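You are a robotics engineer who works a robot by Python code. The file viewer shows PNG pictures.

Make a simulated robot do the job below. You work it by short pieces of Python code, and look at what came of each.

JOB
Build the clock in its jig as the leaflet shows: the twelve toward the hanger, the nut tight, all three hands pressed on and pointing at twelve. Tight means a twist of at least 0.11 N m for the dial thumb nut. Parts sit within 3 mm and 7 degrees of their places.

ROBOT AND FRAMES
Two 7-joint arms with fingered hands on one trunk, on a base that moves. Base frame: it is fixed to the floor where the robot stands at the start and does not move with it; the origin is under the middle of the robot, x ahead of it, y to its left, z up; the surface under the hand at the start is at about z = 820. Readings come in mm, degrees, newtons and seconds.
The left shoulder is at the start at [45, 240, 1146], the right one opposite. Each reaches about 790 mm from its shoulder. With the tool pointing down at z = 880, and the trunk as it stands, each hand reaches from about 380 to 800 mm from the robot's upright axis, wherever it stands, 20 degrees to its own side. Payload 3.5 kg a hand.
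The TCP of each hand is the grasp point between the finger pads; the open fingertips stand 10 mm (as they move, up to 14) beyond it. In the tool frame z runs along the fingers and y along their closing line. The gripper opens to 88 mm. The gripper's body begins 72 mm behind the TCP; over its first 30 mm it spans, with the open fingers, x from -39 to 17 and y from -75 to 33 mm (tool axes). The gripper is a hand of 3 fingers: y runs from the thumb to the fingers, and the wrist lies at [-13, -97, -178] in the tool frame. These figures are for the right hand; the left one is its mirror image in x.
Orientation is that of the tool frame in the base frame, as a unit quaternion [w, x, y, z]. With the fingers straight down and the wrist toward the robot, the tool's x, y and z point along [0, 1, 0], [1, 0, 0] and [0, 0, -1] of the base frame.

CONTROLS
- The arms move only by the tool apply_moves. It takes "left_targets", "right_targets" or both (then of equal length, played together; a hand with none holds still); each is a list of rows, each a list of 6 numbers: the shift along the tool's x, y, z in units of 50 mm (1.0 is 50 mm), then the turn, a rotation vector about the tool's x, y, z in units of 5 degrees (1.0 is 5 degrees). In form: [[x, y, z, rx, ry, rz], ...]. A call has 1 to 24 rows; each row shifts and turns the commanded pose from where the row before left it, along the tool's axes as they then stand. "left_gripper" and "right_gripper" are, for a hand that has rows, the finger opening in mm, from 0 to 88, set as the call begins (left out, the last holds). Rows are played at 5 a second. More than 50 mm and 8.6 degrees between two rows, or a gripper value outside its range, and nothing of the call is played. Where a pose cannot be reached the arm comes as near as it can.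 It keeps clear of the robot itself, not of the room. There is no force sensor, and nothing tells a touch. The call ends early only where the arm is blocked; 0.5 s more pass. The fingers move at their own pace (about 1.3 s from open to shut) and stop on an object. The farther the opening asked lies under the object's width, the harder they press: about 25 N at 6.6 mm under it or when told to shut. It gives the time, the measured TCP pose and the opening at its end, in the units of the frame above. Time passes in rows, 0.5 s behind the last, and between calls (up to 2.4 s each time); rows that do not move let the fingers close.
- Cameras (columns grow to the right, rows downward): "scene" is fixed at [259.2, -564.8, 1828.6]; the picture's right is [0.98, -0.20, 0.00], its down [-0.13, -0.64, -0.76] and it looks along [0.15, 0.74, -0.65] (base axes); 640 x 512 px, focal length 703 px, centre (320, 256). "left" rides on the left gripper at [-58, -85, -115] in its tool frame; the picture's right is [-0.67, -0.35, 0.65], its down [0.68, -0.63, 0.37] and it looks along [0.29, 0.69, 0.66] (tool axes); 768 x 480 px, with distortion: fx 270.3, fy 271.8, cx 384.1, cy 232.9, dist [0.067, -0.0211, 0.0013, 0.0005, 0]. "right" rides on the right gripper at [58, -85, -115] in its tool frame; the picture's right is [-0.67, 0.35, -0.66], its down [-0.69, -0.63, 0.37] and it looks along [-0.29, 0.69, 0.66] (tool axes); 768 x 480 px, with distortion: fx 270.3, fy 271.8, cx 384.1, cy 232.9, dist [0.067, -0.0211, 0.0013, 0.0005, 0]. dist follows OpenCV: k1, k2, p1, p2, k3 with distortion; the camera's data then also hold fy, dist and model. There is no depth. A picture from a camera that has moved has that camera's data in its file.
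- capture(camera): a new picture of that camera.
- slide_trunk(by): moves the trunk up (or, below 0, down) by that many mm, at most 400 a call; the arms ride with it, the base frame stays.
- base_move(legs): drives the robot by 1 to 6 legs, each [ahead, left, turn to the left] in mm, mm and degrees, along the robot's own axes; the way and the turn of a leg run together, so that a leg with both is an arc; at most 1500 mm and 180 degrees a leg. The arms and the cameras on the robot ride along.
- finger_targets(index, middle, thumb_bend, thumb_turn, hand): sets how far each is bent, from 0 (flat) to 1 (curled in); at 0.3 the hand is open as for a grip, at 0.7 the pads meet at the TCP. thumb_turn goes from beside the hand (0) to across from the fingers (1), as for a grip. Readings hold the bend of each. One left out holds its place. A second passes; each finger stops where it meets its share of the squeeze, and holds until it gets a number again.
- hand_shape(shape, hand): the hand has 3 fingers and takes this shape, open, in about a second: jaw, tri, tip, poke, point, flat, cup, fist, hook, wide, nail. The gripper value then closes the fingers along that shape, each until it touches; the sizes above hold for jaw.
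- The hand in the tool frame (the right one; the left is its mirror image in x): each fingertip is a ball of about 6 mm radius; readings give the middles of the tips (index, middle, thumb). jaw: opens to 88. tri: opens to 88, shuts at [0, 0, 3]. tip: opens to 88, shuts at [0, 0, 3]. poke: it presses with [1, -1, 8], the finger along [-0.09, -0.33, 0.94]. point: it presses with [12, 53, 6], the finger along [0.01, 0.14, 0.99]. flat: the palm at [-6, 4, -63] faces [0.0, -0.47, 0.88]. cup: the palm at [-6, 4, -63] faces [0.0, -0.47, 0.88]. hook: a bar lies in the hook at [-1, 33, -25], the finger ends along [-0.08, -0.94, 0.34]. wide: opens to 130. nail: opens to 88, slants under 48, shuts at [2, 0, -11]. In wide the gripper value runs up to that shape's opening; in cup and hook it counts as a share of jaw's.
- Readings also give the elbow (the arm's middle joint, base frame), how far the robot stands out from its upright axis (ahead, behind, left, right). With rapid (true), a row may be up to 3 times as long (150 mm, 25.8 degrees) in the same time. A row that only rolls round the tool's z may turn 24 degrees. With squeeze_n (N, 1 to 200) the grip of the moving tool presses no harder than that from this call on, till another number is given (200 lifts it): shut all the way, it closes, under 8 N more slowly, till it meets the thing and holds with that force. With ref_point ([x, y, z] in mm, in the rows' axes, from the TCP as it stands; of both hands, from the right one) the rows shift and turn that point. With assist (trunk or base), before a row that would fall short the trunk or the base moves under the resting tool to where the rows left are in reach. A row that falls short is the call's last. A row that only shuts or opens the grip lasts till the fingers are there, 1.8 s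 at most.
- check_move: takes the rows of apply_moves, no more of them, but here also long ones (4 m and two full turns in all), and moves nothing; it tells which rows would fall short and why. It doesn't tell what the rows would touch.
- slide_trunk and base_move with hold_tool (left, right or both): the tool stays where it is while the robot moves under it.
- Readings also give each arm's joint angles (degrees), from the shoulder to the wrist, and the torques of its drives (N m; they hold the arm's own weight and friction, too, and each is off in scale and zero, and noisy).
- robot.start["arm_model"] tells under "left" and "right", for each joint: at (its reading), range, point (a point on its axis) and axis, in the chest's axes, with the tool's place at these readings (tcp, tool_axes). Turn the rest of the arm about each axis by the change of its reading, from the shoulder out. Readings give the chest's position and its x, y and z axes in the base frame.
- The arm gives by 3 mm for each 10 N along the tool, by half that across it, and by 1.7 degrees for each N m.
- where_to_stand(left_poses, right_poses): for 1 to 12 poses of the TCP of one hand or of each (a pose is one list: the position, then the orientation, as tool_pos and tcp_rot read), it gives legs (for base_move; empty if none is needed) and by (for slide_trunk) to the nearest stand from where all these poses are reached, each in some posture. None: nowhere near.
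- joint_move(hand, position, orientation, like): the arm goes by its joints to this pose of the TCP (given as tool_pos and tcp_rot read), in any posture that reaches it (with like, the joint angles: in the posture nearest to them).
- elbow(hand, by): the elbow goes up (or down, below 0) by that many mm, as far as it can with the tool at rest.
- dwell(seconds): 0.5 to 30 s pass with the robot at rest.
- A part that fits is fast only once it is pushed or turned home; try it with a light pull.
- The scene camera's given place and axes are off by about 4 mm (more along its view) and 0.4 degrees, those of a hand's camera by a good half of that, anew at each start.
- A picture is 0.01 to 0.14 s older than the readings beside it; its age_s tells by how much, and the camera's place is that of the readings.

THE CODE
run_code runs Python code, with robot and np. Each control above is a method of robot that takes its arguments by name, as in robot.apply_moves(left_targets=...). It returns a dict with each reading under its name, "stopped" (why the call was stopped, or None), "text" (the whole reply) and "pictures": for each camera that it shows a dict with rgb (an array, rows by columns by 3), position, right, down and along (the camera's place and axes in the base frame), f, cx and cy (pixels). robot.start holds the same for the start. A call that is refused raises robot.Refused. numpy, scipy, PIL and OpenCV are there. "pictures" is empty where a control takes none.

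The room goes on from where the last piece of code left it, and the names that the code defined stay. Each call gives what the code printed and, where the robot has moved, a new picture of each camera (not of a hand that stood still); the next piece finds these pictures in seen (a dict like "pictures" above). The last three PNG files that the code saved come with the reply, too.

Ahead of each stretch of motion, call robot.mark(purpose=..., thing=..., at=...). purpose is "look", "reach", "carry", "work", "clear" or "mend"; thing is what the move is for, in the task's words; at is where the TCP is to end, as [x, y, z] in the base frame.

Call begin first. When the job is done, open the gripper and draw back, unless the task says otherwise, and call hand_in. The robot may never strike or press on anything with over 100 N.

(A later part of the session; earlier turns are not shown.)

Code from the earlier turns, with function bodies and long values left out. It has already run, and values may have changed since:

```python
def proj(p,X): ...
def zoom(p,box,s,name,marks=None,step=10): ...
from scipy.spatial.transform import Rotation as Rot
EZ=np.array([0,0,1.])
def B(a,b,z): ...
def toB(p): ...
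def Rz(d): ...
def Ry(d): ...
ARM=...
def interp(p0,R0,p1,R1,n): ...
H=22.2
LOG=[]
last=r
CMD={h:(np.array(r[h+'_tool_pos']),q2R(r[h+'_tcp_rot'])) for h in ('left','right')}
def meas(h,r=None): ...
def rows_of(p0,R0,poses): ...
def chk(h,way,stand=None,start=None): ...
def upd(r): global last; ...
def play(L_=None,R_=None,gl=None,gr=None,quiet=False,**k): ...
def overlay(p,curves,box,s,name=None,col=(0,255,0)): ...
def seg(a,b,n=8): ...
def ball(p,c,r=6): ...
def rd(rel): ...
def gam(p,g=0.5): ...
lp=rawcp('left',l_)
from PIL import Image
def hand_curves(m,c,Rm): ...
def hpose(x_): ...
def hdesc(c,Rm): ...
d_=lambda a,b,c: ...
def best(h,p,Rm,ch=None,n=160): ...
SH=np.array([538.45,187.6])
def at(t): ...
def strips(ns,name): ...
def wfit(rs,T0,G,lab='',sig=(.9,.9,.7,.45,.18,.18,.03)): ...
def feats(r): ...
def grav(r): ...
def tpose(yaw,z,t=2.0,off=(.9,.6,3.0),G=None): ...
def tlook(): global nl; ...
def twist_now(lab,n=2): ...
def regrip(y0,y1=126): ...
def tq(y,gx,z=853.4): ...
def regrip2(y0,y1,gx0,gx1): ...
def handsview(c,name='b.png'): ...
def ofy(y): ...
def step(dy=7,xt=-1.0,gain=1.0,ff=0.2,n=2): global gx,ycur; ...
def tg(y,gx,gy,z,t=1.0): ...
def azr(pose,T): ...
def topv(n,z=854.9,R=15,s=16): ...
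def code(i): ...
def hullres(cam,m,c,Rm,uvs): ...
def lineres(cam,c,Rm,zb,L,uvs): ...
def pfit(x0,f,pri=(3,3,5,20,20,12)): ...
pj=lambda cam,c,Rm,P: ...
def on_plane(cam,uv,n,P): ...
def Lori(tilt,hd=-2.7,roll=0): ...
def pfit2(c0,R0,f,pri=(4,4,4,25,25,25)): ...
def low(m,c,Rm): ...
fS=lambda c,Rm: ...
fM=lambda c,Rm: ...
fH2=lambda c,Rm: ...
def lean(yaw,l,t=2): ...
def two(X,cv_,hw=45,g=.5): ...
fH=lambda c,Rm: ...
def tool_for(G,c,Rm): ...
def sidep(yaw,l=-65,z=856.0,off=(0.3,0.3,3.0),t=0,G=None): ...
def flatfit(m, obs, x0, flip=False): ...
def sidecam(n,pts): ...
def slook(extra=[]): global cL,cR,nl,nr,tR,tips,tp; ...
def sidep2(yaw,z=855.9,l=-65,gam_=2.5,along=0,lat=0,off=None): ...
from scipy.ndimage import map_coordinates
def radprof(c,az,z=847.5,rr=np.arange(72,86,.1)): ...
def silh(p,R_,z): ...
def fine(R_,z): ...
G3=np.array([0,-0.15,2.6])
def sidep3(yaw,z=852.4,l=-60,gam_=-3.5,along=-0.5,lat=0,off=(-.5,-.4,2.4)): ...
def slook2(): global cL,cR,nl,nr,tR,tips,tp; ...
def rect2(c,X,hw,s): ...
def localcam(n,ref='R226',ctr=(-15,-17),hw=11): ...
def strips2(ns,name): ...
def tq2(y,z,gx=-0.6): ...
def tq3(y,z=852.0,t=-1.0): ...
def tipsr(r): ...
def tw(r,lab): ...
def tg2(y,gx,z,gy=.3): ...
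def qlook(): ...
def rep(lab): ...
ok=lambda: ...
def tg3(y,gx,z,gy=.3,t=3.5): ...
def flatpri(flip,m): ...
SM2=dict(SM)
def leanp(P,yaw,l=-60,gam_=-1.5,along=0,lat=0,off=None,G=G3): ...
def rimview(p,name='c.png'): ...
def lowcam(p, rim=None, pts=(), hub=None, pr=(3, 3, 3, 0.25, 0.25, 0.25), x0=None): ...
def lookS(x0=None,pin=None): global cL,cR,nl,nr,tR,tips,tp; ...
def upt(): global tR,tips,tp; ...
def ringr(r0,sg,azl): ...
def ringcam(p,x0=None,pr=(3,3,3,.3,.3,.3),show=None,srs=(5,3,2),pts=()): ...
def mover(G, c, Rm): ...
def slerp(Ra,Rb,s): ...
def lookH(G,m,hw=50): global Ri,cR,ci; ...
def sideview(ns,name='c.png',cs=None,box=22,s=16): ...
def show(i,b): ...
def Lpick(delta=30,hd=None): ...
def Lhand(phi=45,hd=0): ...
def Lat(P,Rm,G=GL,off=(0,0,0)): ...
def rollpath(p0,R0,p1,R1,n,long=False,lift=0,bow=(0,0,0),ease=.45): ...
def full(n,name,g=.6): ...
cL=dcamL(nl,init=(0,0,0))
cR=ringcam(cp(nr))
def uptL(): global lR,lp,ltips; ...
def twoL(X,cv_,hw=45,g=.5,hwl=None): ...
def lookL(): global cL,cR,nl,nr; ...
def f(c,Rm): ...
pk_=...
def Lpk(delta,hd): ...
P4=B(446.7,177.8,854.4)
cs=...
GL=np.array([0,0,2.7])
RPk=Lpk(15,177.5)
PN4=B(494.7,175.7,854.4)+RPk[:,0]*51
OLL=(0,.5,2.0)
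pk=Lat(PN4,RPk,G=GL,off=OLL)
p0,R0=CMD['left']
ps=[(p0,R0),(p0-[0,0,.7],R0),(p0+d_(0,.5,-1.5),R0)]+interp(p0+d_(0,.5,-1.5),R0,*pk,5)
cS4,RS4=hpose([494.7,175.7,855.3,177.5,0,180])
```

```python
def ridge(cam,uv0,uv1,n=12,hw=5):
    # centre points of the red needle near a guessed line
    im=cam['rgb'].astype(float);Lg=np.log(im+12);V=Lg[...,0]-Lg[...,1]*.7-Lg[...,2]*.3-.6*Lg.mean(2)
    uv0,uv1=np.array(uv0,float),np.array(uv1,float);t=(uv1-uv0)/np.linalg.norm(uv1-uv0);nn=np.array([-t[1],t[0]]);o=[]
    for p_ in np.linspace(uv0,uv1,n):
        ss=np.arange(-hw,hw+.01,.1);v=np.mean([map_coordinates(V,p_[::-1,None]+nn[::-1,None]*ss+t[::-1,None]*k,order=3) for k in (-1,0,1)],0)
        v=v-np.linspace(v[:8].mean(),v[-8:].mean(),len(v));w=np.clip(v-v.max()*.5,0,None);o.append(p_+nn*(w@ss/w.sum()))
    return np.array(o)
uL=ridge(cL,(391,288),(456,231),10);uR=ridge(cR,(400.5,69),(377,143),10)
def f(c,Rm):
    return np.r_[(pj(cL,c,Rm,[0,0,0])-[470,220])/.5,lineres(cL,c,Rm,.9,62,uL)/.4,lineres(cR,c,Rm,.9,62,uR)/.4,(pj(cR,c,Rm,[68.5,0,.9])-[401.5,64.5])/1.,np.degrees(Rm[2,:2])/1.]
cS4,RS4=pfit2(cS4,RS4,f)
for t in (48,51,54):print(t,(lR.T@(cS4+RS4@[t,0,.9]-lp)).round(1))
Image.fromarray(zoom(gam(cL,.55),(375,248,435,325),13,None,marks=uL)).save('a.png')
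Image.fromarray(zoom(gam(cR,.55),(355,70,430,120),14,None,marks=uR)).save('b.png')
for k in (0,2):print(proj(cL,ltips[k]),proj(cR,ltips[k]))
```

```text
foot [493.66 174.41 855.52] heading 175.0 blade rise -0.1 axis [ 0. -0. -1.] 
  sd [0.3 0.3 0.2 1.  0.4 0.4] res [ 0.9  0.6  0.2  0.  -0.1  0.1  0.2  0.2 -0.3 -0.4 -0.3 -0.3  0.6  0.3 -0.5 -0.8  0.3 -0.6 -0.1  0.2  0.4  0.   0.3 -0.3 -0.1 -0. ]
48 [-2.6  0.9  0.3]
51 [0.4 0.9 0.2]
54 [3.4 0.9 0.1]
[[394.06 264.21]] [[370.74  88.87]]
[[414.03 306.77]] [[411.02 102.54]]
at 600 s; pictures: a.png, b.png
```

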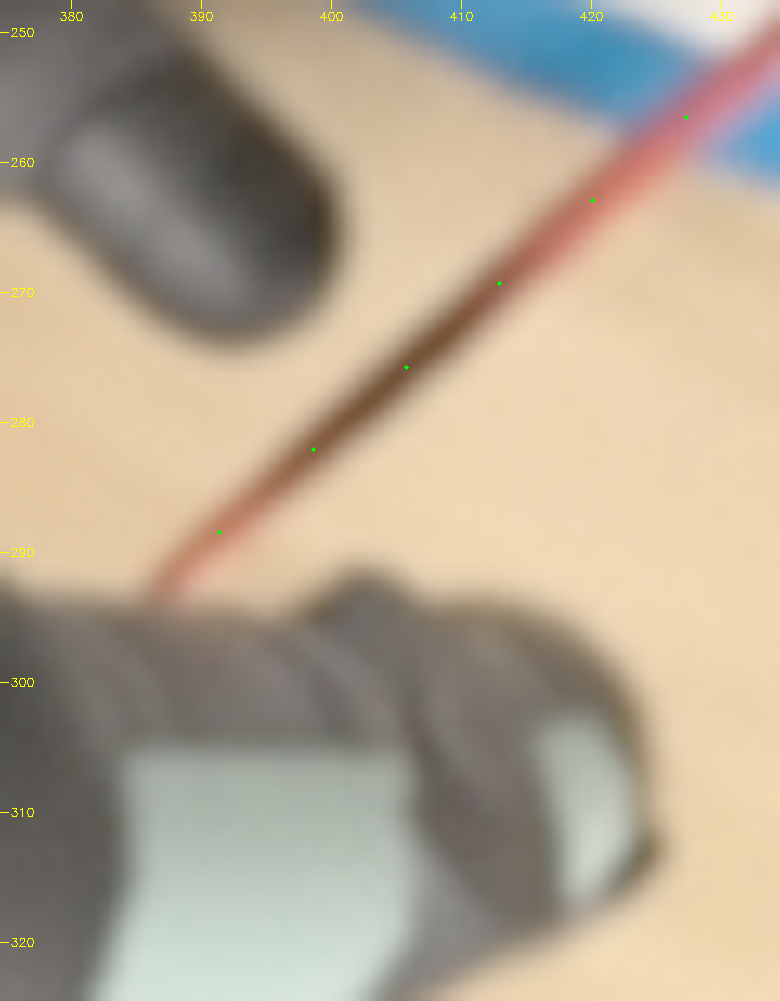

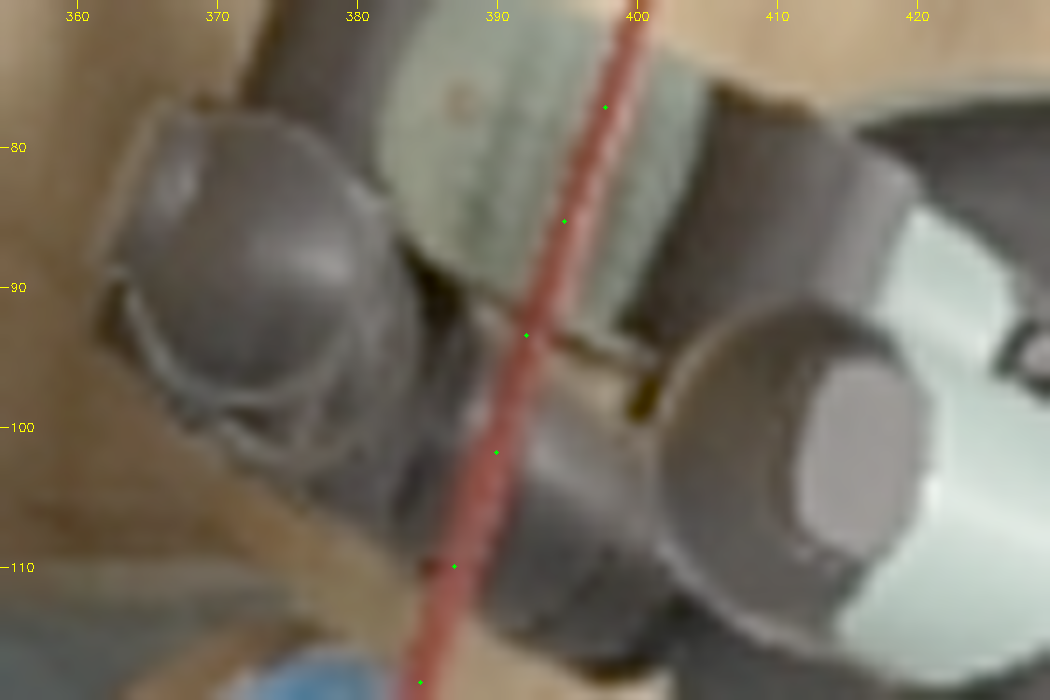

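```python
p0,R0=CMD['left'];p1=p0+R0@[-2.4,.6,-2.7]
play(L_=[((p0+p1)/2,R0),(p1,R0),(p1,R0)],gl=7)
def needlefit(c0,R0,capL,tL=(8,58),tR=(12,66),free=False):
    a,b=[pj(cL,c0,R0,[t,0,.9]) for t in tL];uL=ridge(cL,a,b,10);a,b=[pj(cR,c0,R0,[t,0,.9]) for t in tR];uR=ridge(cR,a,b,10,hw=4)
    def f(c,Rm):
        return np.r_[(pj(cL,c,Rm,[0,0,0])-capL)/.5 if capL is not None else toB(c-c0)/.7,lineres(cL,c,Rm,.9,62,uL)/.4,lineres(cR,c,Rm,.9,62,uR)/.4,np.degrees((Rm-R0)[2,1])/1.]
    c,Rm=pfit2(c0,R0,f)
    ts=np.arange(30,66,.25);Pt=np.array([lR.T@(c+Rm@[t,0,.9]-lp) for t in ts]);i=np.argmin(abs(Pt[:,0]));print('needle at t',ts[i],Pt[i].round(2),'cap axis in tool',(lR.T@Rm[:,2]).round(2),'dir',(lR.T@Rm[:,0]).round(2))
    return c,Rm,uL,uR
def closeL(uL=(),uR=()):
    X=lp+lR@[0,0,2.8];a=proj(cL,X)[0].astype(int);b=proj(cR,X)[0].astype(int)
    Image.fromarray(overlay(gam(cL,.5),[ball(cL,ltips[k],5.5) for k in (0,2)]+[seg(lp+lR@[-25,0,2.8],lp+lR@[25,0,2.8])],(a[0]-30,a[1]-35,a[0]+35,a[1]+30),13)).save('a.png')
    Image.fromarray(overlay(gam(cR,.5),[ball(cR,ltips[k],5.5) for k in (0,2)]+[seg(lp+lR@[-25,0,2.8],lp+lR@[25,0,2.8])],(b[0]-35,b[1]-35,b[0]+35,b[1]+35),12)).save('b.png')
lookL();cS5,RS5,uL,uR=needlefit(cS4,RS4,None,tL=(8,50));closeL()
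```

```text
t 600.9 chest [22.8, 127.4, 1148.2]
left [342.3 335.5 854.5] B [443.69 181.29 854.5 ] err [-1.59 -3.23 -2.72] rot err [ 0.04 -0.22 -0.51] w 11.2 
   q [58.0, 64.6, -71.9, 118.9, -103.4, 49.2, -49.5] el [69.5, 648.7, 1078.7] tips [[-0.5, 4.9, 1.3], [7.2, -2.7, -42.5], [-0.9, -6.5, 1.8]]
L230 dial at [536.98 186.06 848.4 ] [-0.06 -0.15  0.31] n 13 rms 0.76
ringcam [ 0.09  1.06 -0.64 -0.23 -0.01  0.02] n 170 mad 0.31 sd [1.01 0.56 0.38]
L idx [445.4  181.79 850.13] thumb [445.55 178.35 861.01] GL [444.73 179.21 854.49] cmd-true [1.53 1.87 2.02] [[-0.5, 4.9, 1.3], [7.2, -2.7, -42.5], [-0.9, -6.5, 1.8]] 11.2
foot [493.64 174.05 855.42] heading 176.7 blade rise -0.1 axis [ 0. -0. -1.] 
  sd [0.7 0.3 0.2 1.  0.4 0.4] res [-0.  -0.5 -0.1  0.  -0.1 -0.1 -0.2 -0.2  0.6  0.  -0.  -1.1  0.7 -1.8  0.1  0.3  0.1 -0.7  5.6  2.6 -0.8 -0.3 -0.2 -0. ]
needle at t 49.0 [-0.12 -0.52  5.  ] cap axis in tool [0.   0.97 0.26] dir [ 1. -0. -0.]
at 601 s; pictures: scene, left, a.png, b.png
```

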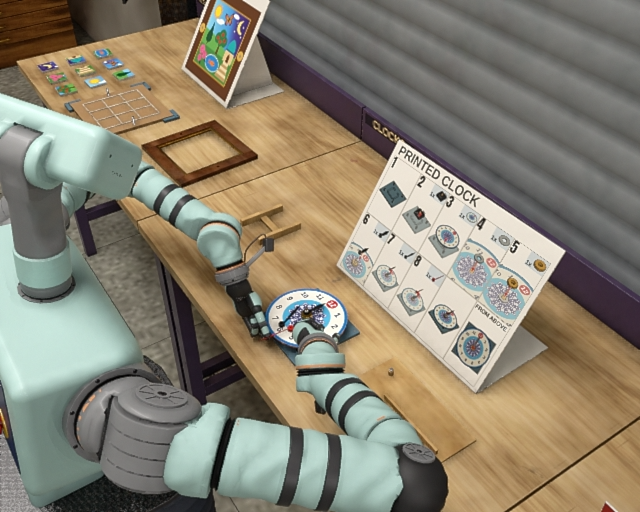

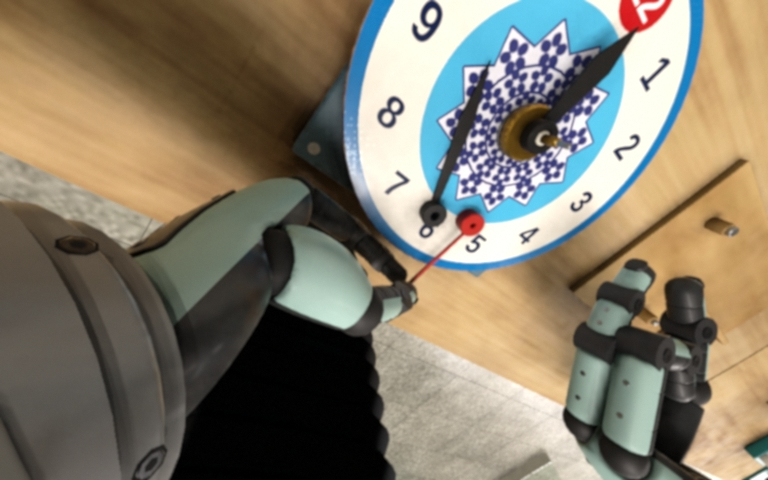

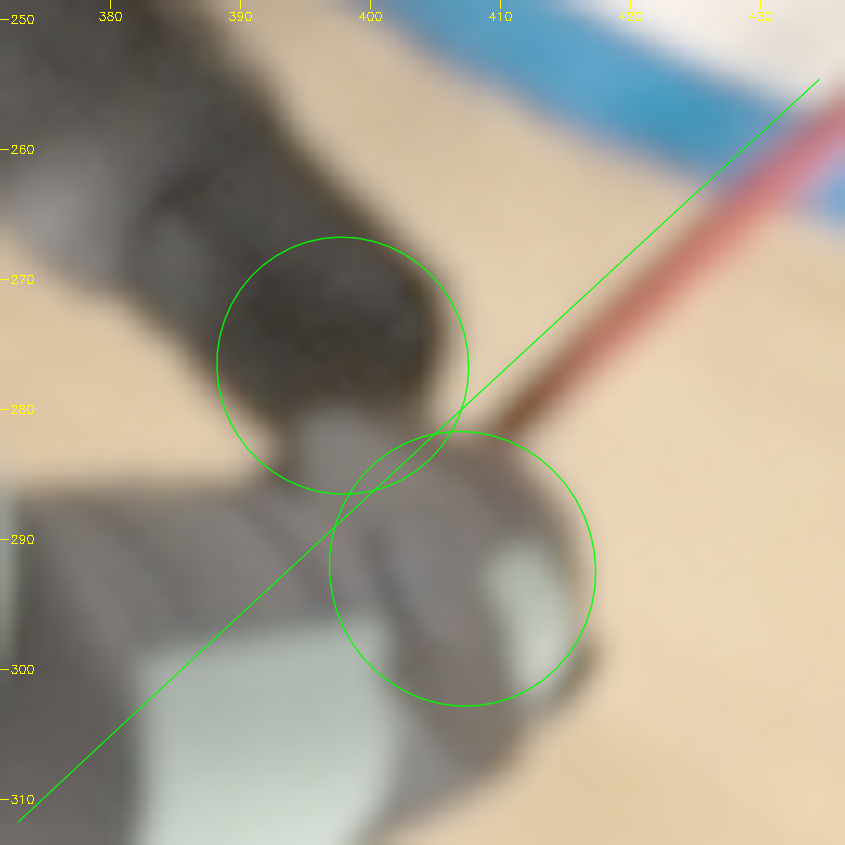

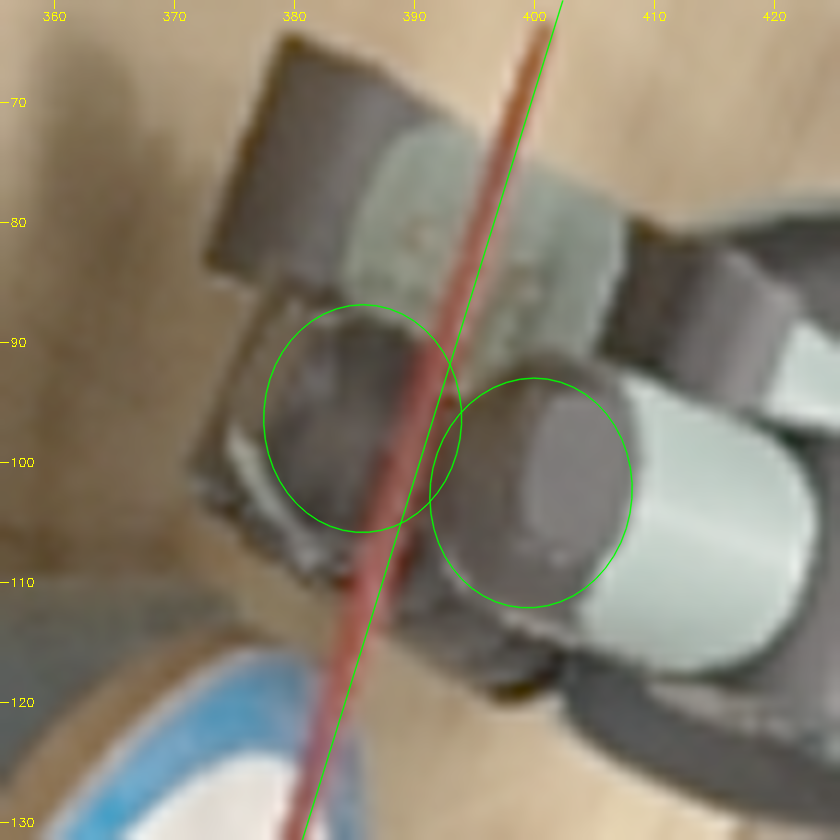

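```python
r=robot.capture(camera='left');print(r['text'][:900])
lookL();cS5,RS5,uL,uR=needlefit(cS5,RS5,None,tL=(8,42));closeL()
```

```text
taken
L231 dial at [536.98 186.07 848.41] [-0.05 -0.15  0.31] n 13 rms 0.76
ringcam [ 0.05  1.02 -0.7  -0.21 -0.01  0.02] n 170 mad 0.33 sd [1.01 0.56 0.38]
L idx [445.4  181.79 850.12] thumb [445.56 178.35 861.01] GL [444.74 179.2  854.49] cmd-true [1.53 1.88 2.03] [[-0.5, 4.9, 1.3], [7.2, -2.7, -42.5], [-0.9, -6.5, 1.8]] 11.2
foot [493.64 174.01 855.35] heading 176.7 blade rise 0.1 axis [-0. -0. -1.] 
  sd [0.7 0.3 0.2 1.  0.4 0.4] res [-0.  -0.1 -0.1  0.   0.   0.1 -0.2 -0.  -0.6  0.5  0.2 -0.  -0.1 -3.   0.5  0.6  0.4 -0.3  4.9 -2.1 -0.1 -0.3  0.3 -0. ]
needle at t 49.0 [-0.11 -0.62  4.99] cap axis in tool [0.01 0.97 0.26] dir [ 1.   -0.01 -0.  ]
at 601 s; pictures: a.png, b.png
```

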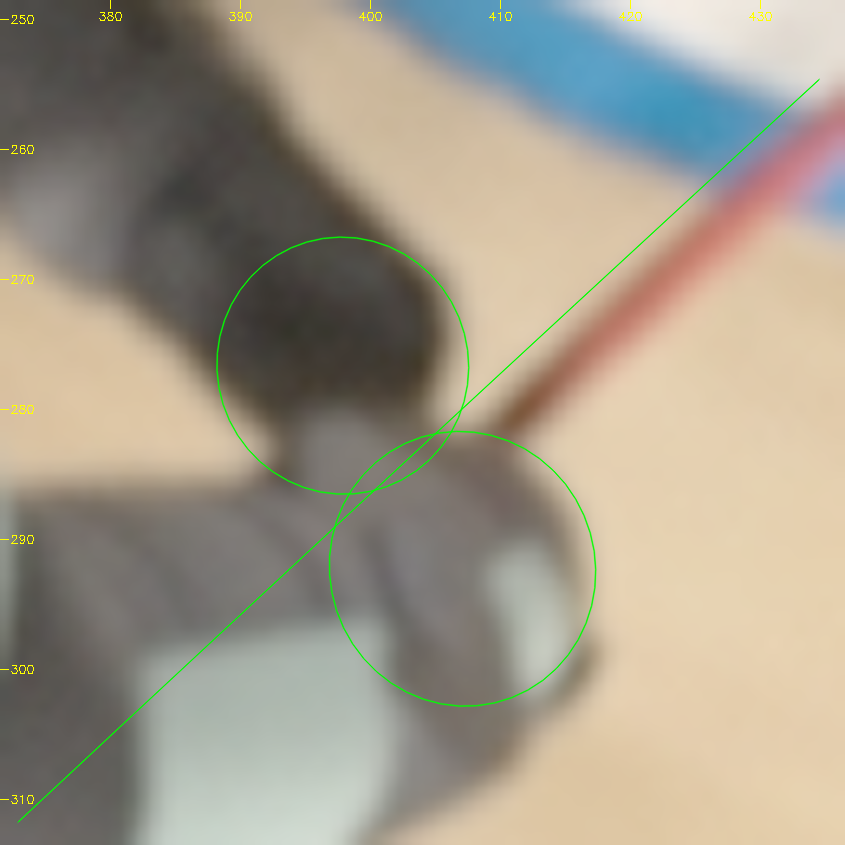

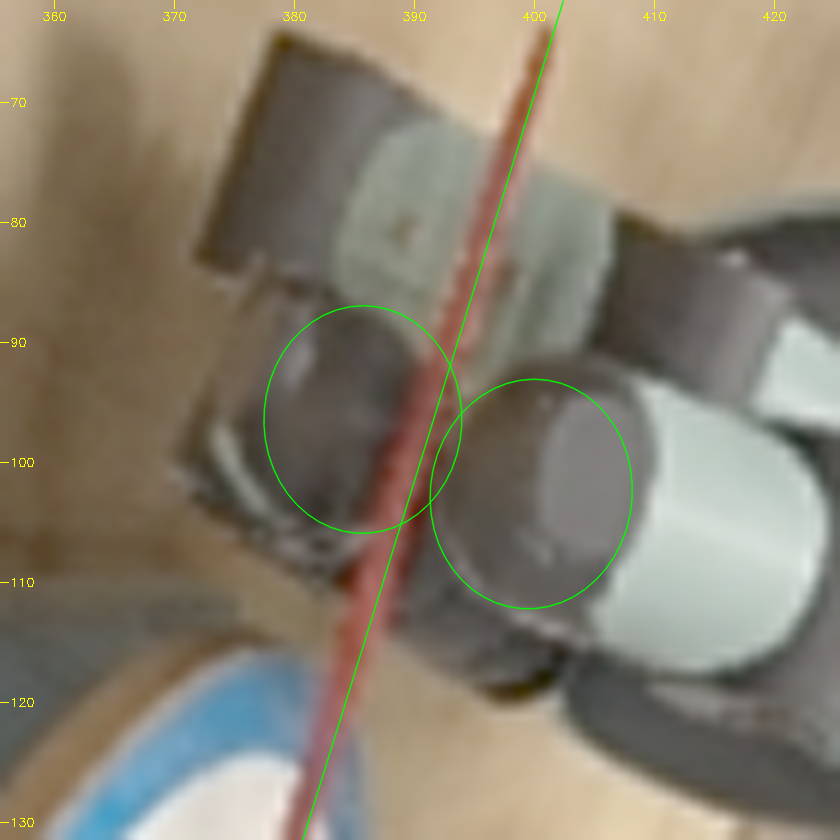

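```python
r=robot.dwell(seconds=.6);upd(r);print(r['left_bend'])
lookL();cS5,RS5,uL,uR=needlefit(cS5,RS5,None,tL=(8,42));closeL()
```

```text
[0.71, 0.97, 0.67, 1.0]
L232 dial at [536.97 186.14 848.39] [-0.05 -0.14  0.31] n 13 rms 0.77
ringcam [ 0.17  1.18 -0.64 -0.24 -0.03  0.02] n 169 mad 0.30 sd [1.01 0.56 0.38]
L idx [446.41 181.89 851.65] thumb [444.69 180.4  859.5 ] GL [444.74 179.14 854.51] cmd-true [1.52 1.94 2.01] [[-1.5, 3.5, 0.7], [7.4, -2.9, -44.9], [0.1, -4.5, 0.2]] 8.5
foot [493.64 174.18 855.25] heading 179.4 blade rise 0.1 axis [-0. -0. -1.] 
  sd [0.6 0.3 0.2 0.9 0.4 0.4] res [ 0.   0.2 -0.1  0.1  0.1 -0.1 -0.1 -0.2 -0.1  0.4  0.2  0.  -0.2 -2.   0.6  0.6  0.4 -0.3 -0.5  1.5 -0.2 -0.3 -0.1  0. ]
needle at t 49.25 [ 0.11 -1.08  7.07] cap axis in tool [0.01 0.97 0.26] dir [ 1.   -0.02  0.04]
at 602 s; pictures: scene, a.png, b.png
```

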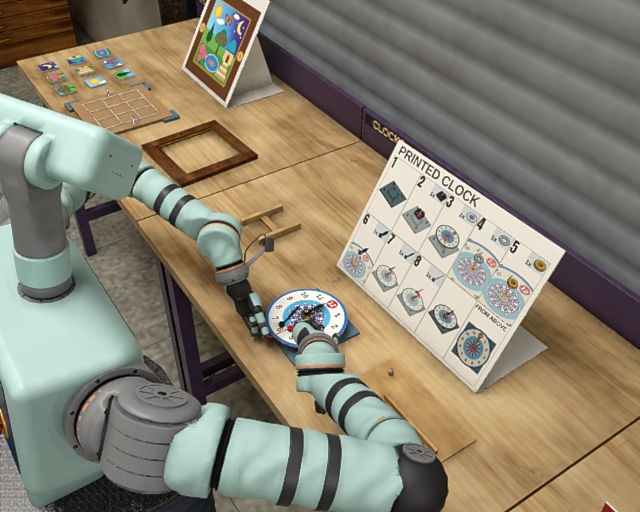

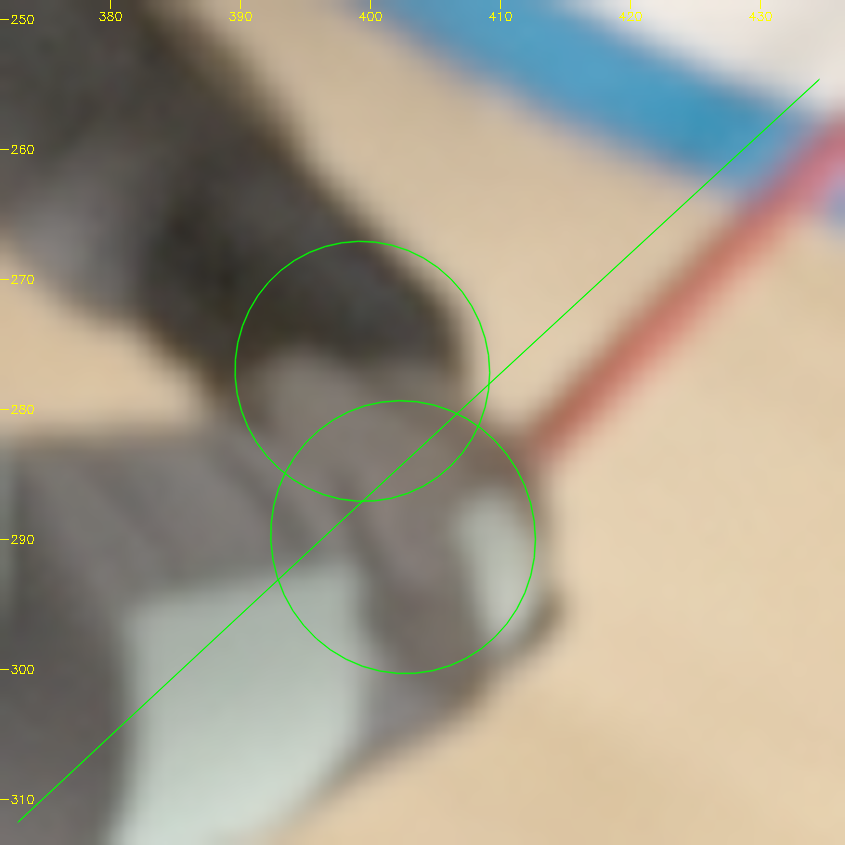

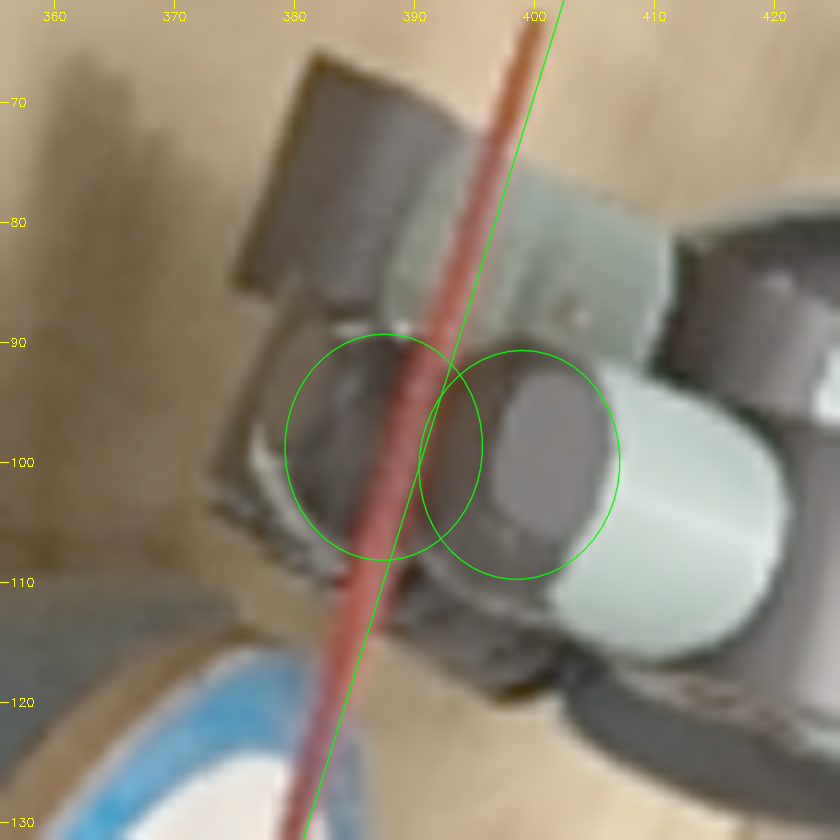

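```python
CH=(np.array(last['chest position']),np.array(last['chest axes']).T)
def leanR_(yaw,l): return rd(yaw)@Ry(l)
capB=toB(cS5);print(hdesc(cS5,RS5))
for yaw in (51,40,25,10):
    for l in (-60,-50):
        R_=leanR_(yaw,l);print('L2',yaw,l,best('left',B(493.6,174.2,852.5)-R_@G3,R_))
for yaw in (231,):
    R_=leanR_(yaw,60);print('L1',toB(R_[:,2]).round(2),best('left',B(493.6,174.2,852.5)-R_@G3,R_))
for yaw in (39,135):
    for l in (0,-30,-60):
        R_=leanR_(yaw,l);print('R install',yaw,l,best('right',B(*SH,880)-R_@G3,R_))
print(last['left_joint angles'],last['right_joint angles'])
for i in range(140,200):
    r=LOG[i];p_,Rm=meas('right',r);b=toB(p_)
    if np.hypot(*(b[:2]-SH))<8 and 872<b[2]<890:print(i,b.round(1),'y',toB(Rm[:,1]).round(2),'z',toB(Rm[:,2]).round(2),r['right_gripper_width'],r['robot x, y, heading'])
```

```text
foot [493.64 174.18 855.25] heading 179.4 blade rise 0.1 axis [-0. -0. -1.]
L2 51 -60 20 [-4, 0, -33, 124, -23, -65, 123] ez845           | 19 [13, 22, -48, 125, 116, 89, -76] ez859
L2 51 -50 19 [0, -3, -32, 125, -15, -81, 118] ez843           | 19 [10, 11, -40, 125, 117, 94, -99] ez846
L2 40 -60 18 [-7, -2, -24, 126, -5, -55, 97] ez847            | 18 [-7, -2, -24, 126, 146, 55, -112] ez847
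L2 40 -50 17 [-3, -6, -25, 127, -2, -71, 95] ez846            | 17 [-2, -4, -25, 127, 138, 72, -123] ez845
L2 25 -60 19 [-4, -2, -14, 125, 27, -57, 69] ez845            | 17 [27, 48, -56, 127, 147, 61, -58] ez945
L2 25 -50 17 [1, 3, -19, 127, 21, -71, 83] ez842              | 15 [86, 50, -116, 129, 146, 84, -22] ez1133
L2 10 -60 23 [3, 10, -12, 121, 51, -60, 61] ez845             | 21 [77, 60, -111, 123, 130, 55, -5] ez1115
L2 10 -50 20 [4, -2, -7, 124, 46, -79, 58] ez842              | 19 [95, 52, -128, 125, 140, 63, -6] ez1176
L1 [ 0.67 -0.55 -0.5 ] 33 [16, 20, -11, 111, 102, -86, -100] ez865         | 33 [16, 22, -13, 111, -126, 83, 32] ez870
R install 39 0 47 [73, 25, -66, 97, 66, -81, 71] ez1045            | 29 [114, 25, -114, 97, -135, 39, -104] ez1238
R install 39 -30 39 [94, 16, -90, 95, 66, -97, 90] ez1129            | 23 [127, 5, -124, 94, -137, 60, -107] ez1266
R install 39 -60 25 [85, 2, -91, 84, 60, -130, 89] ez1064            | 21 [62, -2, -70, 84, 116, 128, 151] ez967
R install 135 0 30 [81, 10, -55, 49, 134, -106, -51] ez1068         | 37 [92, 14, -84, 49, -76, 90, 63] ez1120
R install 135 -30 47 [71, 28, -61, 83, 117, -67, -71] ez1041          | 56 [85, 33, -82, 83, -73, 49, 71] ez1110
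R install 135 -60 48 [54, 33, -55, 96, 104, -41, -102] ez979          | 49 [47, 26, -44, 95, -109, 53, 53] ez942
[58.0, 64.6, -71.9, 118.9, -103.4, 49.2, -49.5] [70.1, 55.0, -86.4, 120.4, -0.8, -27.5, 20.2]
142 [539.3 181.9 875.8] y [ 1. -0. -0.] z [-0. -0. -1.] 3.1 [11.0, 123.9, 22.3]
156 [539.8 185.  887.2] y [ 0.99 -0.14 -0.01] z [-0.01  0.   -1.  ] 26.1 [11.0, 123.9, 22.3]
159 [539.9 183.5 873.1] y [1.   0.07 0.  ] z [-0.    0.01 -1.  ] 8.0 [11.0, 123.9, 22.3]
169 [536.1 188.8 878.4] y [0.94 0.34 0.05] z [ 0.05  0.02 -1.  ] 4.3 [10.9, 124.0, 22.3]
170 [536.1 192.2 880.1] y [0.94 0.34 0.05] z [ 0.05  0.02 -1.  ] 0.0 [11.0, 124.0, 22.3]
171 [533.5 190.5 878.7] y [0.58 0.82 0.06] z [ 0.04  0.05 -1.  ] 0.0 [11.0, 123.9, 22.3]
172 [532.2 185.9 878.4] y [-0.16  0.99  0.05] z [-0.01  0.05 -1.  ] 0.0 [11.0, 123.9, 22.3]
176 [539.3 185.  875.8] y [-0.09  0.99  0.06] z [-0.01  0.06 -1.  ] 22.3 [11.0, 124.0, 22.3]
177 [538.9 185.4 875.9] y [-0.09  0.99  0.06] z [-0.01  0.06 -1.  ] 3.5 [11.0, 124.0, 22.3]
178 [539.  186.5 876.3] y [-0.32  0.95  0.06] z [-0.02  0.05 -1.  ] 3.1 [11.0, 123.9, 22.3]
180 [539.3 186.3 873. ] y [-0.32  0.95  0.05] z [-0.02  0.05 -1.  ] 3.1 [11.0, 123.9, 22.3]
181 [538.1 185.4 876.1] y [-0.32  0.95  0.05] z [-0.02  0.05 -1.  ] 3.0 [11.0, 123.9, 22.3]
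183 [538.3 185.7 885.6] y [-0.32  0.94  0.05] z [-0.01  0.05 -1.  ] 24.6 [11.0, 124.0, 22.3]
189 [538.7 185.9 885.4] y [-0.34  0.94  0.06] z [-0.02  0.05 -1.  ] 4.6 [11.0, 123.9, 22.3]
190 [538.9 185.6 884.2] y [-0.34  0.94  0.06] z [-0.02  0.05 -1.  ] 4.6 [11.0, 124.0, 22.3]
191 [539.4 185.8 884.1] y [-0.34  0.94  0.06] z [-0.02  0.05 -1.  ] 4.6 [11.0, 124.0, 22.3]
192 [539.3 187.2 883.8] y [-0.34  0.94  0.06] z [-0.02  0.05 -1.  ] 4.6 [11.0, 123.9, 22.3]
193 [539.2 186.3 880. ] y [-0.33  0.94  0.06] z [-0.02  0.05 -1.  ] 4.4 [11.0, 124.0, 22.3]
194 [538.9 187.3 878.2] y [-0.33  0.94  0.06] z [-0.02  0.05 -1.  ] 4.4 [11.0, 124.0, 22.3]
195 [537.1 187.1 880.8] y [-0.33  0.94  0.06] z [-0.02  0.05 -1.  ] 4.3 [11.0, 124.0, 22.3]
196 [538.1 186.4 879.5] y [-0.33  0.94  0.06] z [-0.02  0.05 -1.  ] 4.3 [11.0, 123.9, 22.3]
at 602 s; pictures: none, as the robot has not moved
```

```python
pL,RL=CMD['left']
def L2(P,yaw,l=-60): R_=leanR_(yaw,l);return (B(*P)-R_@G3,R_)
for yaw in (51,40,25,10,-10):
    for l in (-60,-50):
        p_,R_=L2((493.6,174.2,875),yaw,l)
        way=[(pL+d_(-5,15,10),RL)]+interp(pL+d_(-5,15,10),RL,p_,R_,14)+[L2((493.6,174.2,852.5),yaw,l)]
        t=robot.check_move(left_targets=rows_of(pL,RL,way))['text'];print(yaw,l,t.split('\nleft fingertips')[0][:400])
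```

```text
51 -60 every row is in reach
51 -50 every row is in reach
40 -60 every row is in reach
40 -50 every row is in reach
25 -60 every row is in reach
25 -50 every row is in reach
10 -60 every row is in reach
10 -50 every row is in reach
-10 -60 every row is in reach
-10 -50 every row is in reach
at 602 s; pictures: scene
```

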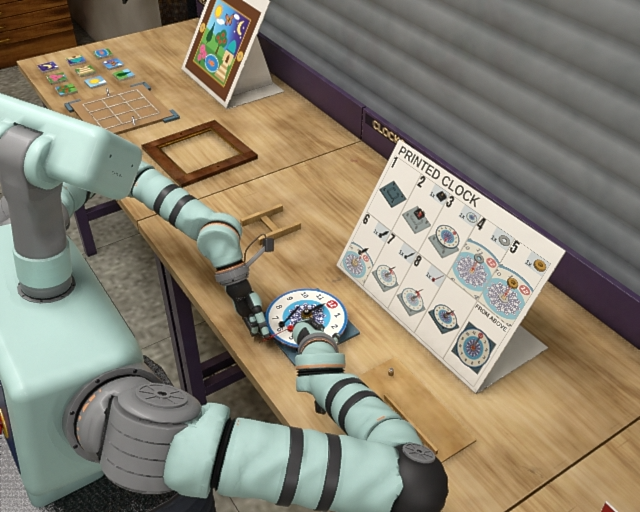

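```python
def caps(h,p,Rm,ty=10.3):
    m=np.array([1 if h=='right' else -1,1,1.])
    S=[('it',(0,ty,3),(1,ty+7,-9),6),('i2',(1,ty+7,-9),(3,ty+16,-28),7.5),('i1',(3,ty+16,-28),(5,27,-70),8.5),('tt',(0,-ty,2.5),(0,-ty-6,-8),6),('t2',(0,-ty-6,-8),(0,-ty-15,-24),8),('t1',(0,-ty-17,-32),(2,-40,-75),14),
       ('m1',(-10,24,-65),(-11,18,-30),7.5),('m2',(-11,18,-30),(-9,-5,-31),7),('palm',(-3,10,-85),(-8,-50,-105),23),('wr',(-8,-55,-115),(-13,-97,-178),38),('cam',(58,-85,-115),(62,-95,-125),22)]
    return [(n,p+Rm@(m*a),p+Rm@(m*b),r) for n,a,b,r in S]
def segd(a,b,c,d):
    A=np.linspace(a,b,25);Cc=np.linspace(c,d,25);return np.linalg.norm(A[:,None]-Cc[None],axis=2).min()
def clear2(A,Bc,k=3):
    o=sorted((segd(a[1],a[2],b[1],b[2])-a[3]-b[3],a[0],b[0]) for a in A for b in Bc);return ' '.join('%s-%s %.1f'%(x[1],x[2],x[0]) for x in o[:k])
YL=48;pPk,RPk=L2((493.6,174.2,852.4),YL)
GLc=(RPk.T@(cS5-pPk),RPk.T@RS5);print('cap in left',GLc[0].round(1))
Rinst=rd(41.4);cI=B(*SH,873);RI=Rz(H);pI=cI+[0,0,5.5]-Rinst@G3;GRc=(Rinst.T@(cI-pI),Rinst.T@RI)
ang=lambda A,Bm:np.degrees(np.linalg.norm(Rot.from_matrix(A.T@Bm).as_rotvec()))
hel=lambda v:(round(np.degrees(np.arctan2(*toB(v)[1::-1]))),round(np.degrees(np.arcsin(v[2]))))
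PH=B(490,200,900)
for yaw in (110,135,160):
    for l in (-30,-45,-60,-75):
        R_=leanR_(yaw,l);Rc=R_@GRc[1];pr=tool_for(GRc,PH,Rc);pl=tool_for(GLc,PH,Rc)
        print(yaw,l,'Lz',hel(pl[1][:,2]),'thumb',hel(-pl[1][:,1]),'needle',hel(Rc[:,0]),'rotL %.0f rotR %.0f %.0f'%(ang(RPk,pl[1]),ang(leanR_(110,-60),R_),ang(R_,Rinst)),clear2(caps('left',*pl),caps('right',*pr)))
        print('    L',best('left',*pl,n=80));print('    R',best('right',*pr,n=80))
ndl=lambda c,Rm:[('needle',c+Rm@[7,0,.9],c+Rm@[68,0,.9],1.1)]
print('needle vs left',clear2(ndl(PH,Rc),caps('left',*pl)),'| right',clear2(ndl(PH,Rc),caps('right',*pr)))
mh=[('minhub',B(485.1,193.6,847.5),B(485.1,193.6,849),7.5)]
print('pick vs minute',clear2(mh,caps('left',pPk,RPk,15)),'low',[(n,round(min(a[2],b[2])-r,1)) for n,a,b,r in caps('left',pPk,RPk)],clear2(caps('left',pPk,RPk,15),caps('right',*CMD['right'],18)))
```

```text
cap in left [-2.5 -0.1  1.2]
110 -30 Lz (-86, 26) thumb (20, 30) needle (73, 19) rotL 151 rotR 30 74 tt-it 2.6 it-tt 2.6 tt-tt 2.7
    L 30 [80, 48, -117, 73, -127, -101, 118] ez1100       | 63 [49, 47, -60, 73, -51, 101, -94] ez996
    R 36 [63, 27, -56, 108, 77, -70, -18] ez1004          | 30 [72, 32, -66, 108, -134, 58, 134] ez1051
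110 -45 Lz (-92, 21) thumb (20, 45) needle (78, 28) rotL 136 rotR 15 81 tt-it 2.6 it-tt 2.6 tt-tt 2.7
    L 25 [83, 52, -116, 79, -139, -88, 106] ez1125        | 65 [43, 46, -46, 79, -69, 99, -91] ez981
    R 29 [46, 20, -47, 115, 59, -73, -29] ez928           |  7 [62, 32, -64, 116, -157, 56, 136] ez1008
110 -60 Lz (-97, 14) thumb (20, 60) needle (86, 35) rotL 122 rotR 0 89 tt-it 2.6 it-tt 2.6 tt-tt 2.7
    L 14 [35, 38, -25, 85, 150, -107, 157] ez941          | 59 [38, 43, -33, 85, -89, 100, -91] ez960
    R 26 [26, 8, -38, 118, 45, -68, -57] ez864            | 21 [109, 28, -121, 119, 143, 55, -133] ez1217
110 -75 Lz (-99, 7) thumb (20, 75) needle (97, 40) rotL 108 rotR 15 98 tt-it 2.6 it-tt 2.6 tt-tt 2.7
    L 14 [32, 32, -15, 93, 136, -113, 158] ez920          | 51 [33, 37, -20, 93, -110, 106, -93] ez934
    R 26 [35, 25, -56, 118, 15, -39, -40] ez898           | 23 [98, 28, -119, 118, 127, 70, -149] ez1157
135 -30 Lz (-61, 26) thumb (45, 30) needle (98, 19) rotL 150 rotR 39 97 tt-it 2.6 it-tt 2.6 tt-tt 2.7
    L 31 [67, 62, -101, 96, -133, -65, 95] ez1086         | 49 [16, 26, -11, 95, -88, 88, -62] ez877
    R 47 [64, 26, -52, 97, 106, -76, -55] ez1010          | 47 [68, 29, -58, 97, -110, 69, 85] ez1032
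135 -45 Lz (-67, 21) thumb (45, 45) needle (103, 28) rotL 135 rotR 29 102 tt-it 2.6 it-tt 2.6 tt-tt 2.7
    L 32 [78, 64, -113, 101, -132, -55, 80] ez1130        | 44 [16, 26, -9, 100, -101, 91, -64] ez879
    R 39 [50, 24, -43, 105, 93, -72, -66] ez951           | 39 [57, 30, -52, 105, -118, 61, 81] ez985
135 -60 Lz (-72, 14) thumb (45, 60) needle (111, 35) rotL 120 rotR 25 107 tt-it 2.6 it-tt 2.6 tt-tt 2.7
    L 26 [88, 65, -121, 107, -132, -42, 65] ez1166        | 38 [16, 18, -1, 106, -125, 104, -71] ez864
    R 36 [34, 14, -31, 108, 86, -74, -85] ez886           | 35 [40, 23, -40, 109, -126, 61, 63] ez915
135 -75 Lz (-74, 7) thumb (45, 75) needle (122, 40) rotL 105 rotR 29 114 tt-it 2.6 it-tt 2.6 tt-tt 2.7
    L 30 [46, 68, -61, 114, 133, -33, 135] ez1061         | 32 [16, 22, -4, 112, -132, 100, -71] ez871
    R 35 [89, 41, -109, 109, -77, -29, 88] ez1132         | 36 [28, 16, -33, 108, -121, 57, 39] ez874
160 -30 Lz (-36, 26) thumb (70, 30) needle (123, 19) rotL 150 rotR 58 121 tt-it 2.6 it-tt 2.6 tt-tt 2.7
    L 31 [69, 62, -111, 113, -90, -57, 48] ez1094         | 33 [1, 16, -7, 111, -98, 63, -46] ez852
    R 38 [65, 16, -43, 80, 126, -105, -73] ez1001         | 53 [95, 30, -91, 81, -55, 63, 39] ez1154
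160 -45 Lz (-42, 21) thumb (70, 45) needle (128, 28) rotL 136 rotR 52 124 tt-it 2.6 it-tt 2.6 tt-tt 2.7
    L 26 [80, 64, -121, 118, -80, -50, 30] ez1134         | 27 [2, 11, -3, 117, -120, 74, -46] ez847
    R 37 [53, 14, -33, 87, 120, -103, -85] ez950          | 56 [75, 33, -69, 88, -75, 64, 37] ez1066
160 -60 Lz (-47, 14) thumb (70, 60) needle (136, 35) rotL 121 rotR 50 128 tt-it 2.6 it-tt 2.6 tt-tt 2.7
    L 20 [87, 65, -125, 124, -66, -41, 6] ez1164          | 22 [3, 6, 0, 122, -140, 86, -51] ez843
    R 31 [42, 8, -22, 89, 117, -105, -99] ez907           | 54 [59, 31, -54, 90, -82, 66, 25] ez996
160 -75 Lz (-49, 7) thumb (70, 75) needle (147, 40) rotL 107 rotR 52 132 tt-it 2.6 it-tt 2.6 tt-tt 2.7
    L 16 [24, 59, -42, 128, 57, -35, -152] ez985          | 17 [7, 27, -14, 127, -144, 71, -33] ez871
    R 27 [35, 4, -16, 88, 120, -102, -116] ez885          | 55 [54, 32, -56, 89, -66, 59, 3] ez978
needle vs left needle-t2 -2.2 needle-tt -0.4 needle-t1 0.2 | right needle-it 1.0 needle-tt 9.7 needle-i2 11.7
pick vs minute minhub-m2 3.6 minhub-i2 4.4 minhub-m1 5.0 low [('it', np.float64(846.2)), ('i2', np.float64(851.6)), ('i1', np.float64(861.8)), ('tt', np.float64(846.4)), ('t2', np.float64(849.7)), ('t1', np.float64(855.7)), ('m1', np.float64(851.7)), ('m2', np.float64(852.2)), ('palm', np.float64(870.6)), ('wr', np.float64(866.3)), ('cam', np.float64(939.4))] t2-i1 49.3 t1-i1 49.7 t2-i2 50.3
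at 602 s; pictures: none, as the robot has not moved
```

```python
pL,RL=CMD['left'];piv=cS5+d_(1.5,1.9,0)
def arc(a): Q=Rz(a);return (piv+Q@(pL-piv),Q@RL)
push=[arc(a) for a in (4,11,19,27,35,42,47,49)]
cS6,RS6=hpose([493.8,173.5,855.4,228,0,180])
YL=2;pPk,RPk=L2((493.8,173.5,852.4),YL)
GLc=(RPk.T@(cS6-pPk),RPk.T@RS6)
Rinst=rd(136);pI=cI+[0,0,5.5]-Rinst@G3;GRc=(Rinst.T@(cI-pI),Rinst.T@RI)
mh=[('minhub',B(485.1,193.6,847.5),B(485.1,193.6,849),7.5)]
print('pick vs minute',clear2(mh,caps('left',pPk,RPk,15)),'|',clear2(ndl(cS6,RS6),caps('left',pPk,RPk)),'|',clear2(caps('left',pPk,RPk,15),caps('right',*CMD['right'],18)),'|',clear2(caps('left',*push[-1],4),caps('right',*CMD['right'],18)))
print('nut',clear2([('nut',B(*SH,850),B(*SH,868),11.5)],caps('left',pPk,RPk,15)))
hov=L2((493.8,173.5,868),YL);back=(push[-1][0]-push[-1][1][:,2]*12+[0,0,12],push[-1][1])
print(ang(back[1],hov[1]))
PH=B(490,215,895)
for yaw,l in ((110,-45),(110,-60),(125,-45),(125,-60),(135,-45)):
    R_=leanR_(yaw,l);Rc=R_@GRc[1];pr=tool_for(GRc,PH,Rc);pl=tool_for(GLc,PH,Rc)
    print(yaw,l,'Lz',hel(pl[1][:,2]),'thumb',hel(-pl[1][:,1]),'needle',hel(Rc[:,0]),'rotL %.0f rotR %.0f %.0f'%(ang(RPk,pl[1]),ang(leanR_(110,-60),R_),ang(R_,Rinst)),clear2(caps('left',*pl),caps('right',*pr)),'|',clear2(ndl(PH,Rc),caps('right',*pr),1),'low',min((round(min(a[2],b[2])-r),n) for n,a,b,r in caps('left',*pl)+caps('right',*pr)))
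    way=[push[3],push[-1],back]+interp(*back,*hov,6)+[(pPk,RPk),L2((470,290,870),YL)]+interp(*L2((470,290,870),YL),*pl,8)
    print('   L',robot.check_move(left_targets=rows_of(pL,RL,way))['text'].split('\nleft fingertips')[0][:300])
    way=[leanp((485,193,853),112),leanp((*SH,885),89)]+interp(*leanp((*SH,885),89),*pr,5)+interp(*pr,pI+[0,0,15],Rinst,8)+[(pI,Rinst)]
    print('   R',robot.check_move(right_targets=rows_of(*CMD['right'],way))['text'].split('\nright fingertips')[0][:300])
```

```text
pick vs minute minhub-t2 3.6 minhub-m2 3.9 minhub-tt 5.6 | needle-tt 0.5 needle-it 9.1 needle-t2 9.3 | it-i2 56.3 it-it 57.7 tt-i1 59.1 | t2-i1 41.2 t2-i2 42.3 tt-i1 43.0
nut nut-i1 -1.1 nut-i2 -0.7 nut-it 5.7
113.75985211248047
110 -45 Lz (-92, 21) thumb (20, 45) needle (-36, 29) rotL 136 rotR 15 52 it-tt 2.5 tt-it 2.6 tt-tt 2.7 | needle-tt 1.4 low (838, 'palm')
   L every row is in reach
   R every row is in reach
110 -60 Lz (-97, 14) thumb (20, 60) needle (-44, 37) rotL 121 rotR 0 65 it-tt 2.5 tt-it 2.6 tt-tt 2.7 | needle-tt 1.4 low (844, 'i1')
   L every row is in reach
   R every row is in reach
125 -45 Lz (-77, 21) thumb (35, 45) needle (-21, 29) rotL 137 rotR 21 46 it-tt 2.5 tt-it 2.6 tt-tt 2.7 | needle-tt 1.4 low (838, 'palm')
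   L every row is in reach
   R every row is in reach
125 -60 Lz (-82, 14) thumb (35, 60) needle (-29, 37) rotL 123 rotR 15 61 it-tt 2.5 tt-it 2.6 tt-tt 2.7 | needle-tt 1.4 low (844, 'i1')
   L every row is in reach
   R every row is in reach
135 -45 Lz (-67, 21) thumb (45, 45) needle (-11, 29) rotL 138 rotR 29 45 it-tt 2.5 tt-it 2.6 tt-tt 2.7 | needle-tt 1.4 low (838, 'palm')
   L every row is in reach
   R every row is in reach
at 602 s; pictures: scene
```

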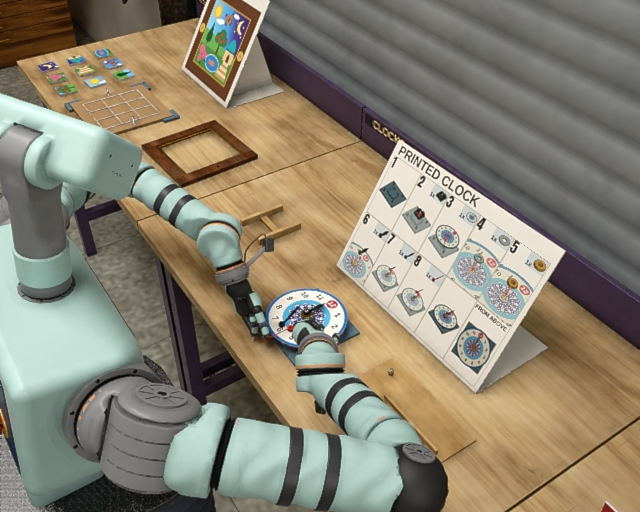

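```python
env=[('nut',B(*SH,844),B(*SH,846),12.5),('hub',B(*SH,856),B(*SH,859),7),('shaft',B(*SH,860),B(*SH,877),2)]
for YL in (0,6,12,18,24):
    pPk,RPk=L2((493.8,173.5,852.4),YL)
    print(YL,clear2(mh,caps('left',pPk,RPk,15)),'|',clear2(env,caps('left',pPk,RPk,15),2))
for a in (55,62):print(a,robot.check_move(left_targets=rows_of(pL,RL,[arc(a*s) for s in np.linspace(.1,1,10)]))['text'].split('\nleft fingertips')[0][:300],clear2(caps('left',*arc(a),4),caps('right',*CMD['right'],18)),[toB(x[1]).round() for x in caps('left',*arc(a),4)][:3])
```

```text
0 minhub-t2 3.0 minhub-m2 4.2 minhub-tt 4.9 | hub-i2 4.5 hub-i1 5.2
6 minhub-m2 3.3 minhub-t2 4.9 minhub-tt 6.8 | nut-i2 6.9 hub-i2 7.1
12 minhub-m2 2.8 minhub-t2 6.9 minhub-tt 8.7 | nut-i2 8.2 hub-i2 9.6
18 minhub-m2 2.4 minhub-t2 8.7 minhub-tt 10.5 | nut-i2 9.6 nut-it 11.1
24 minhub-m2 2.2 minhub-m1 8.8 minhub-t2 10.6 | nut-i2 11.4 nut-it 12.5
55 every row is in reach t2-i1 37.5 t2-i2 38.6 t1-i1 38.7 [array([462., 139., 853.]), array([452., 148., 849.]), array([437., 162., 845.])]
62 every row is in reach t1-i1 32.9 t2-i1 33.3 t2-i2 34.4 [array([467., 136., 853.]), array([456., 143., 849.]), array([439., 156., 845.])]
at 602 s; pictures: scene
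```

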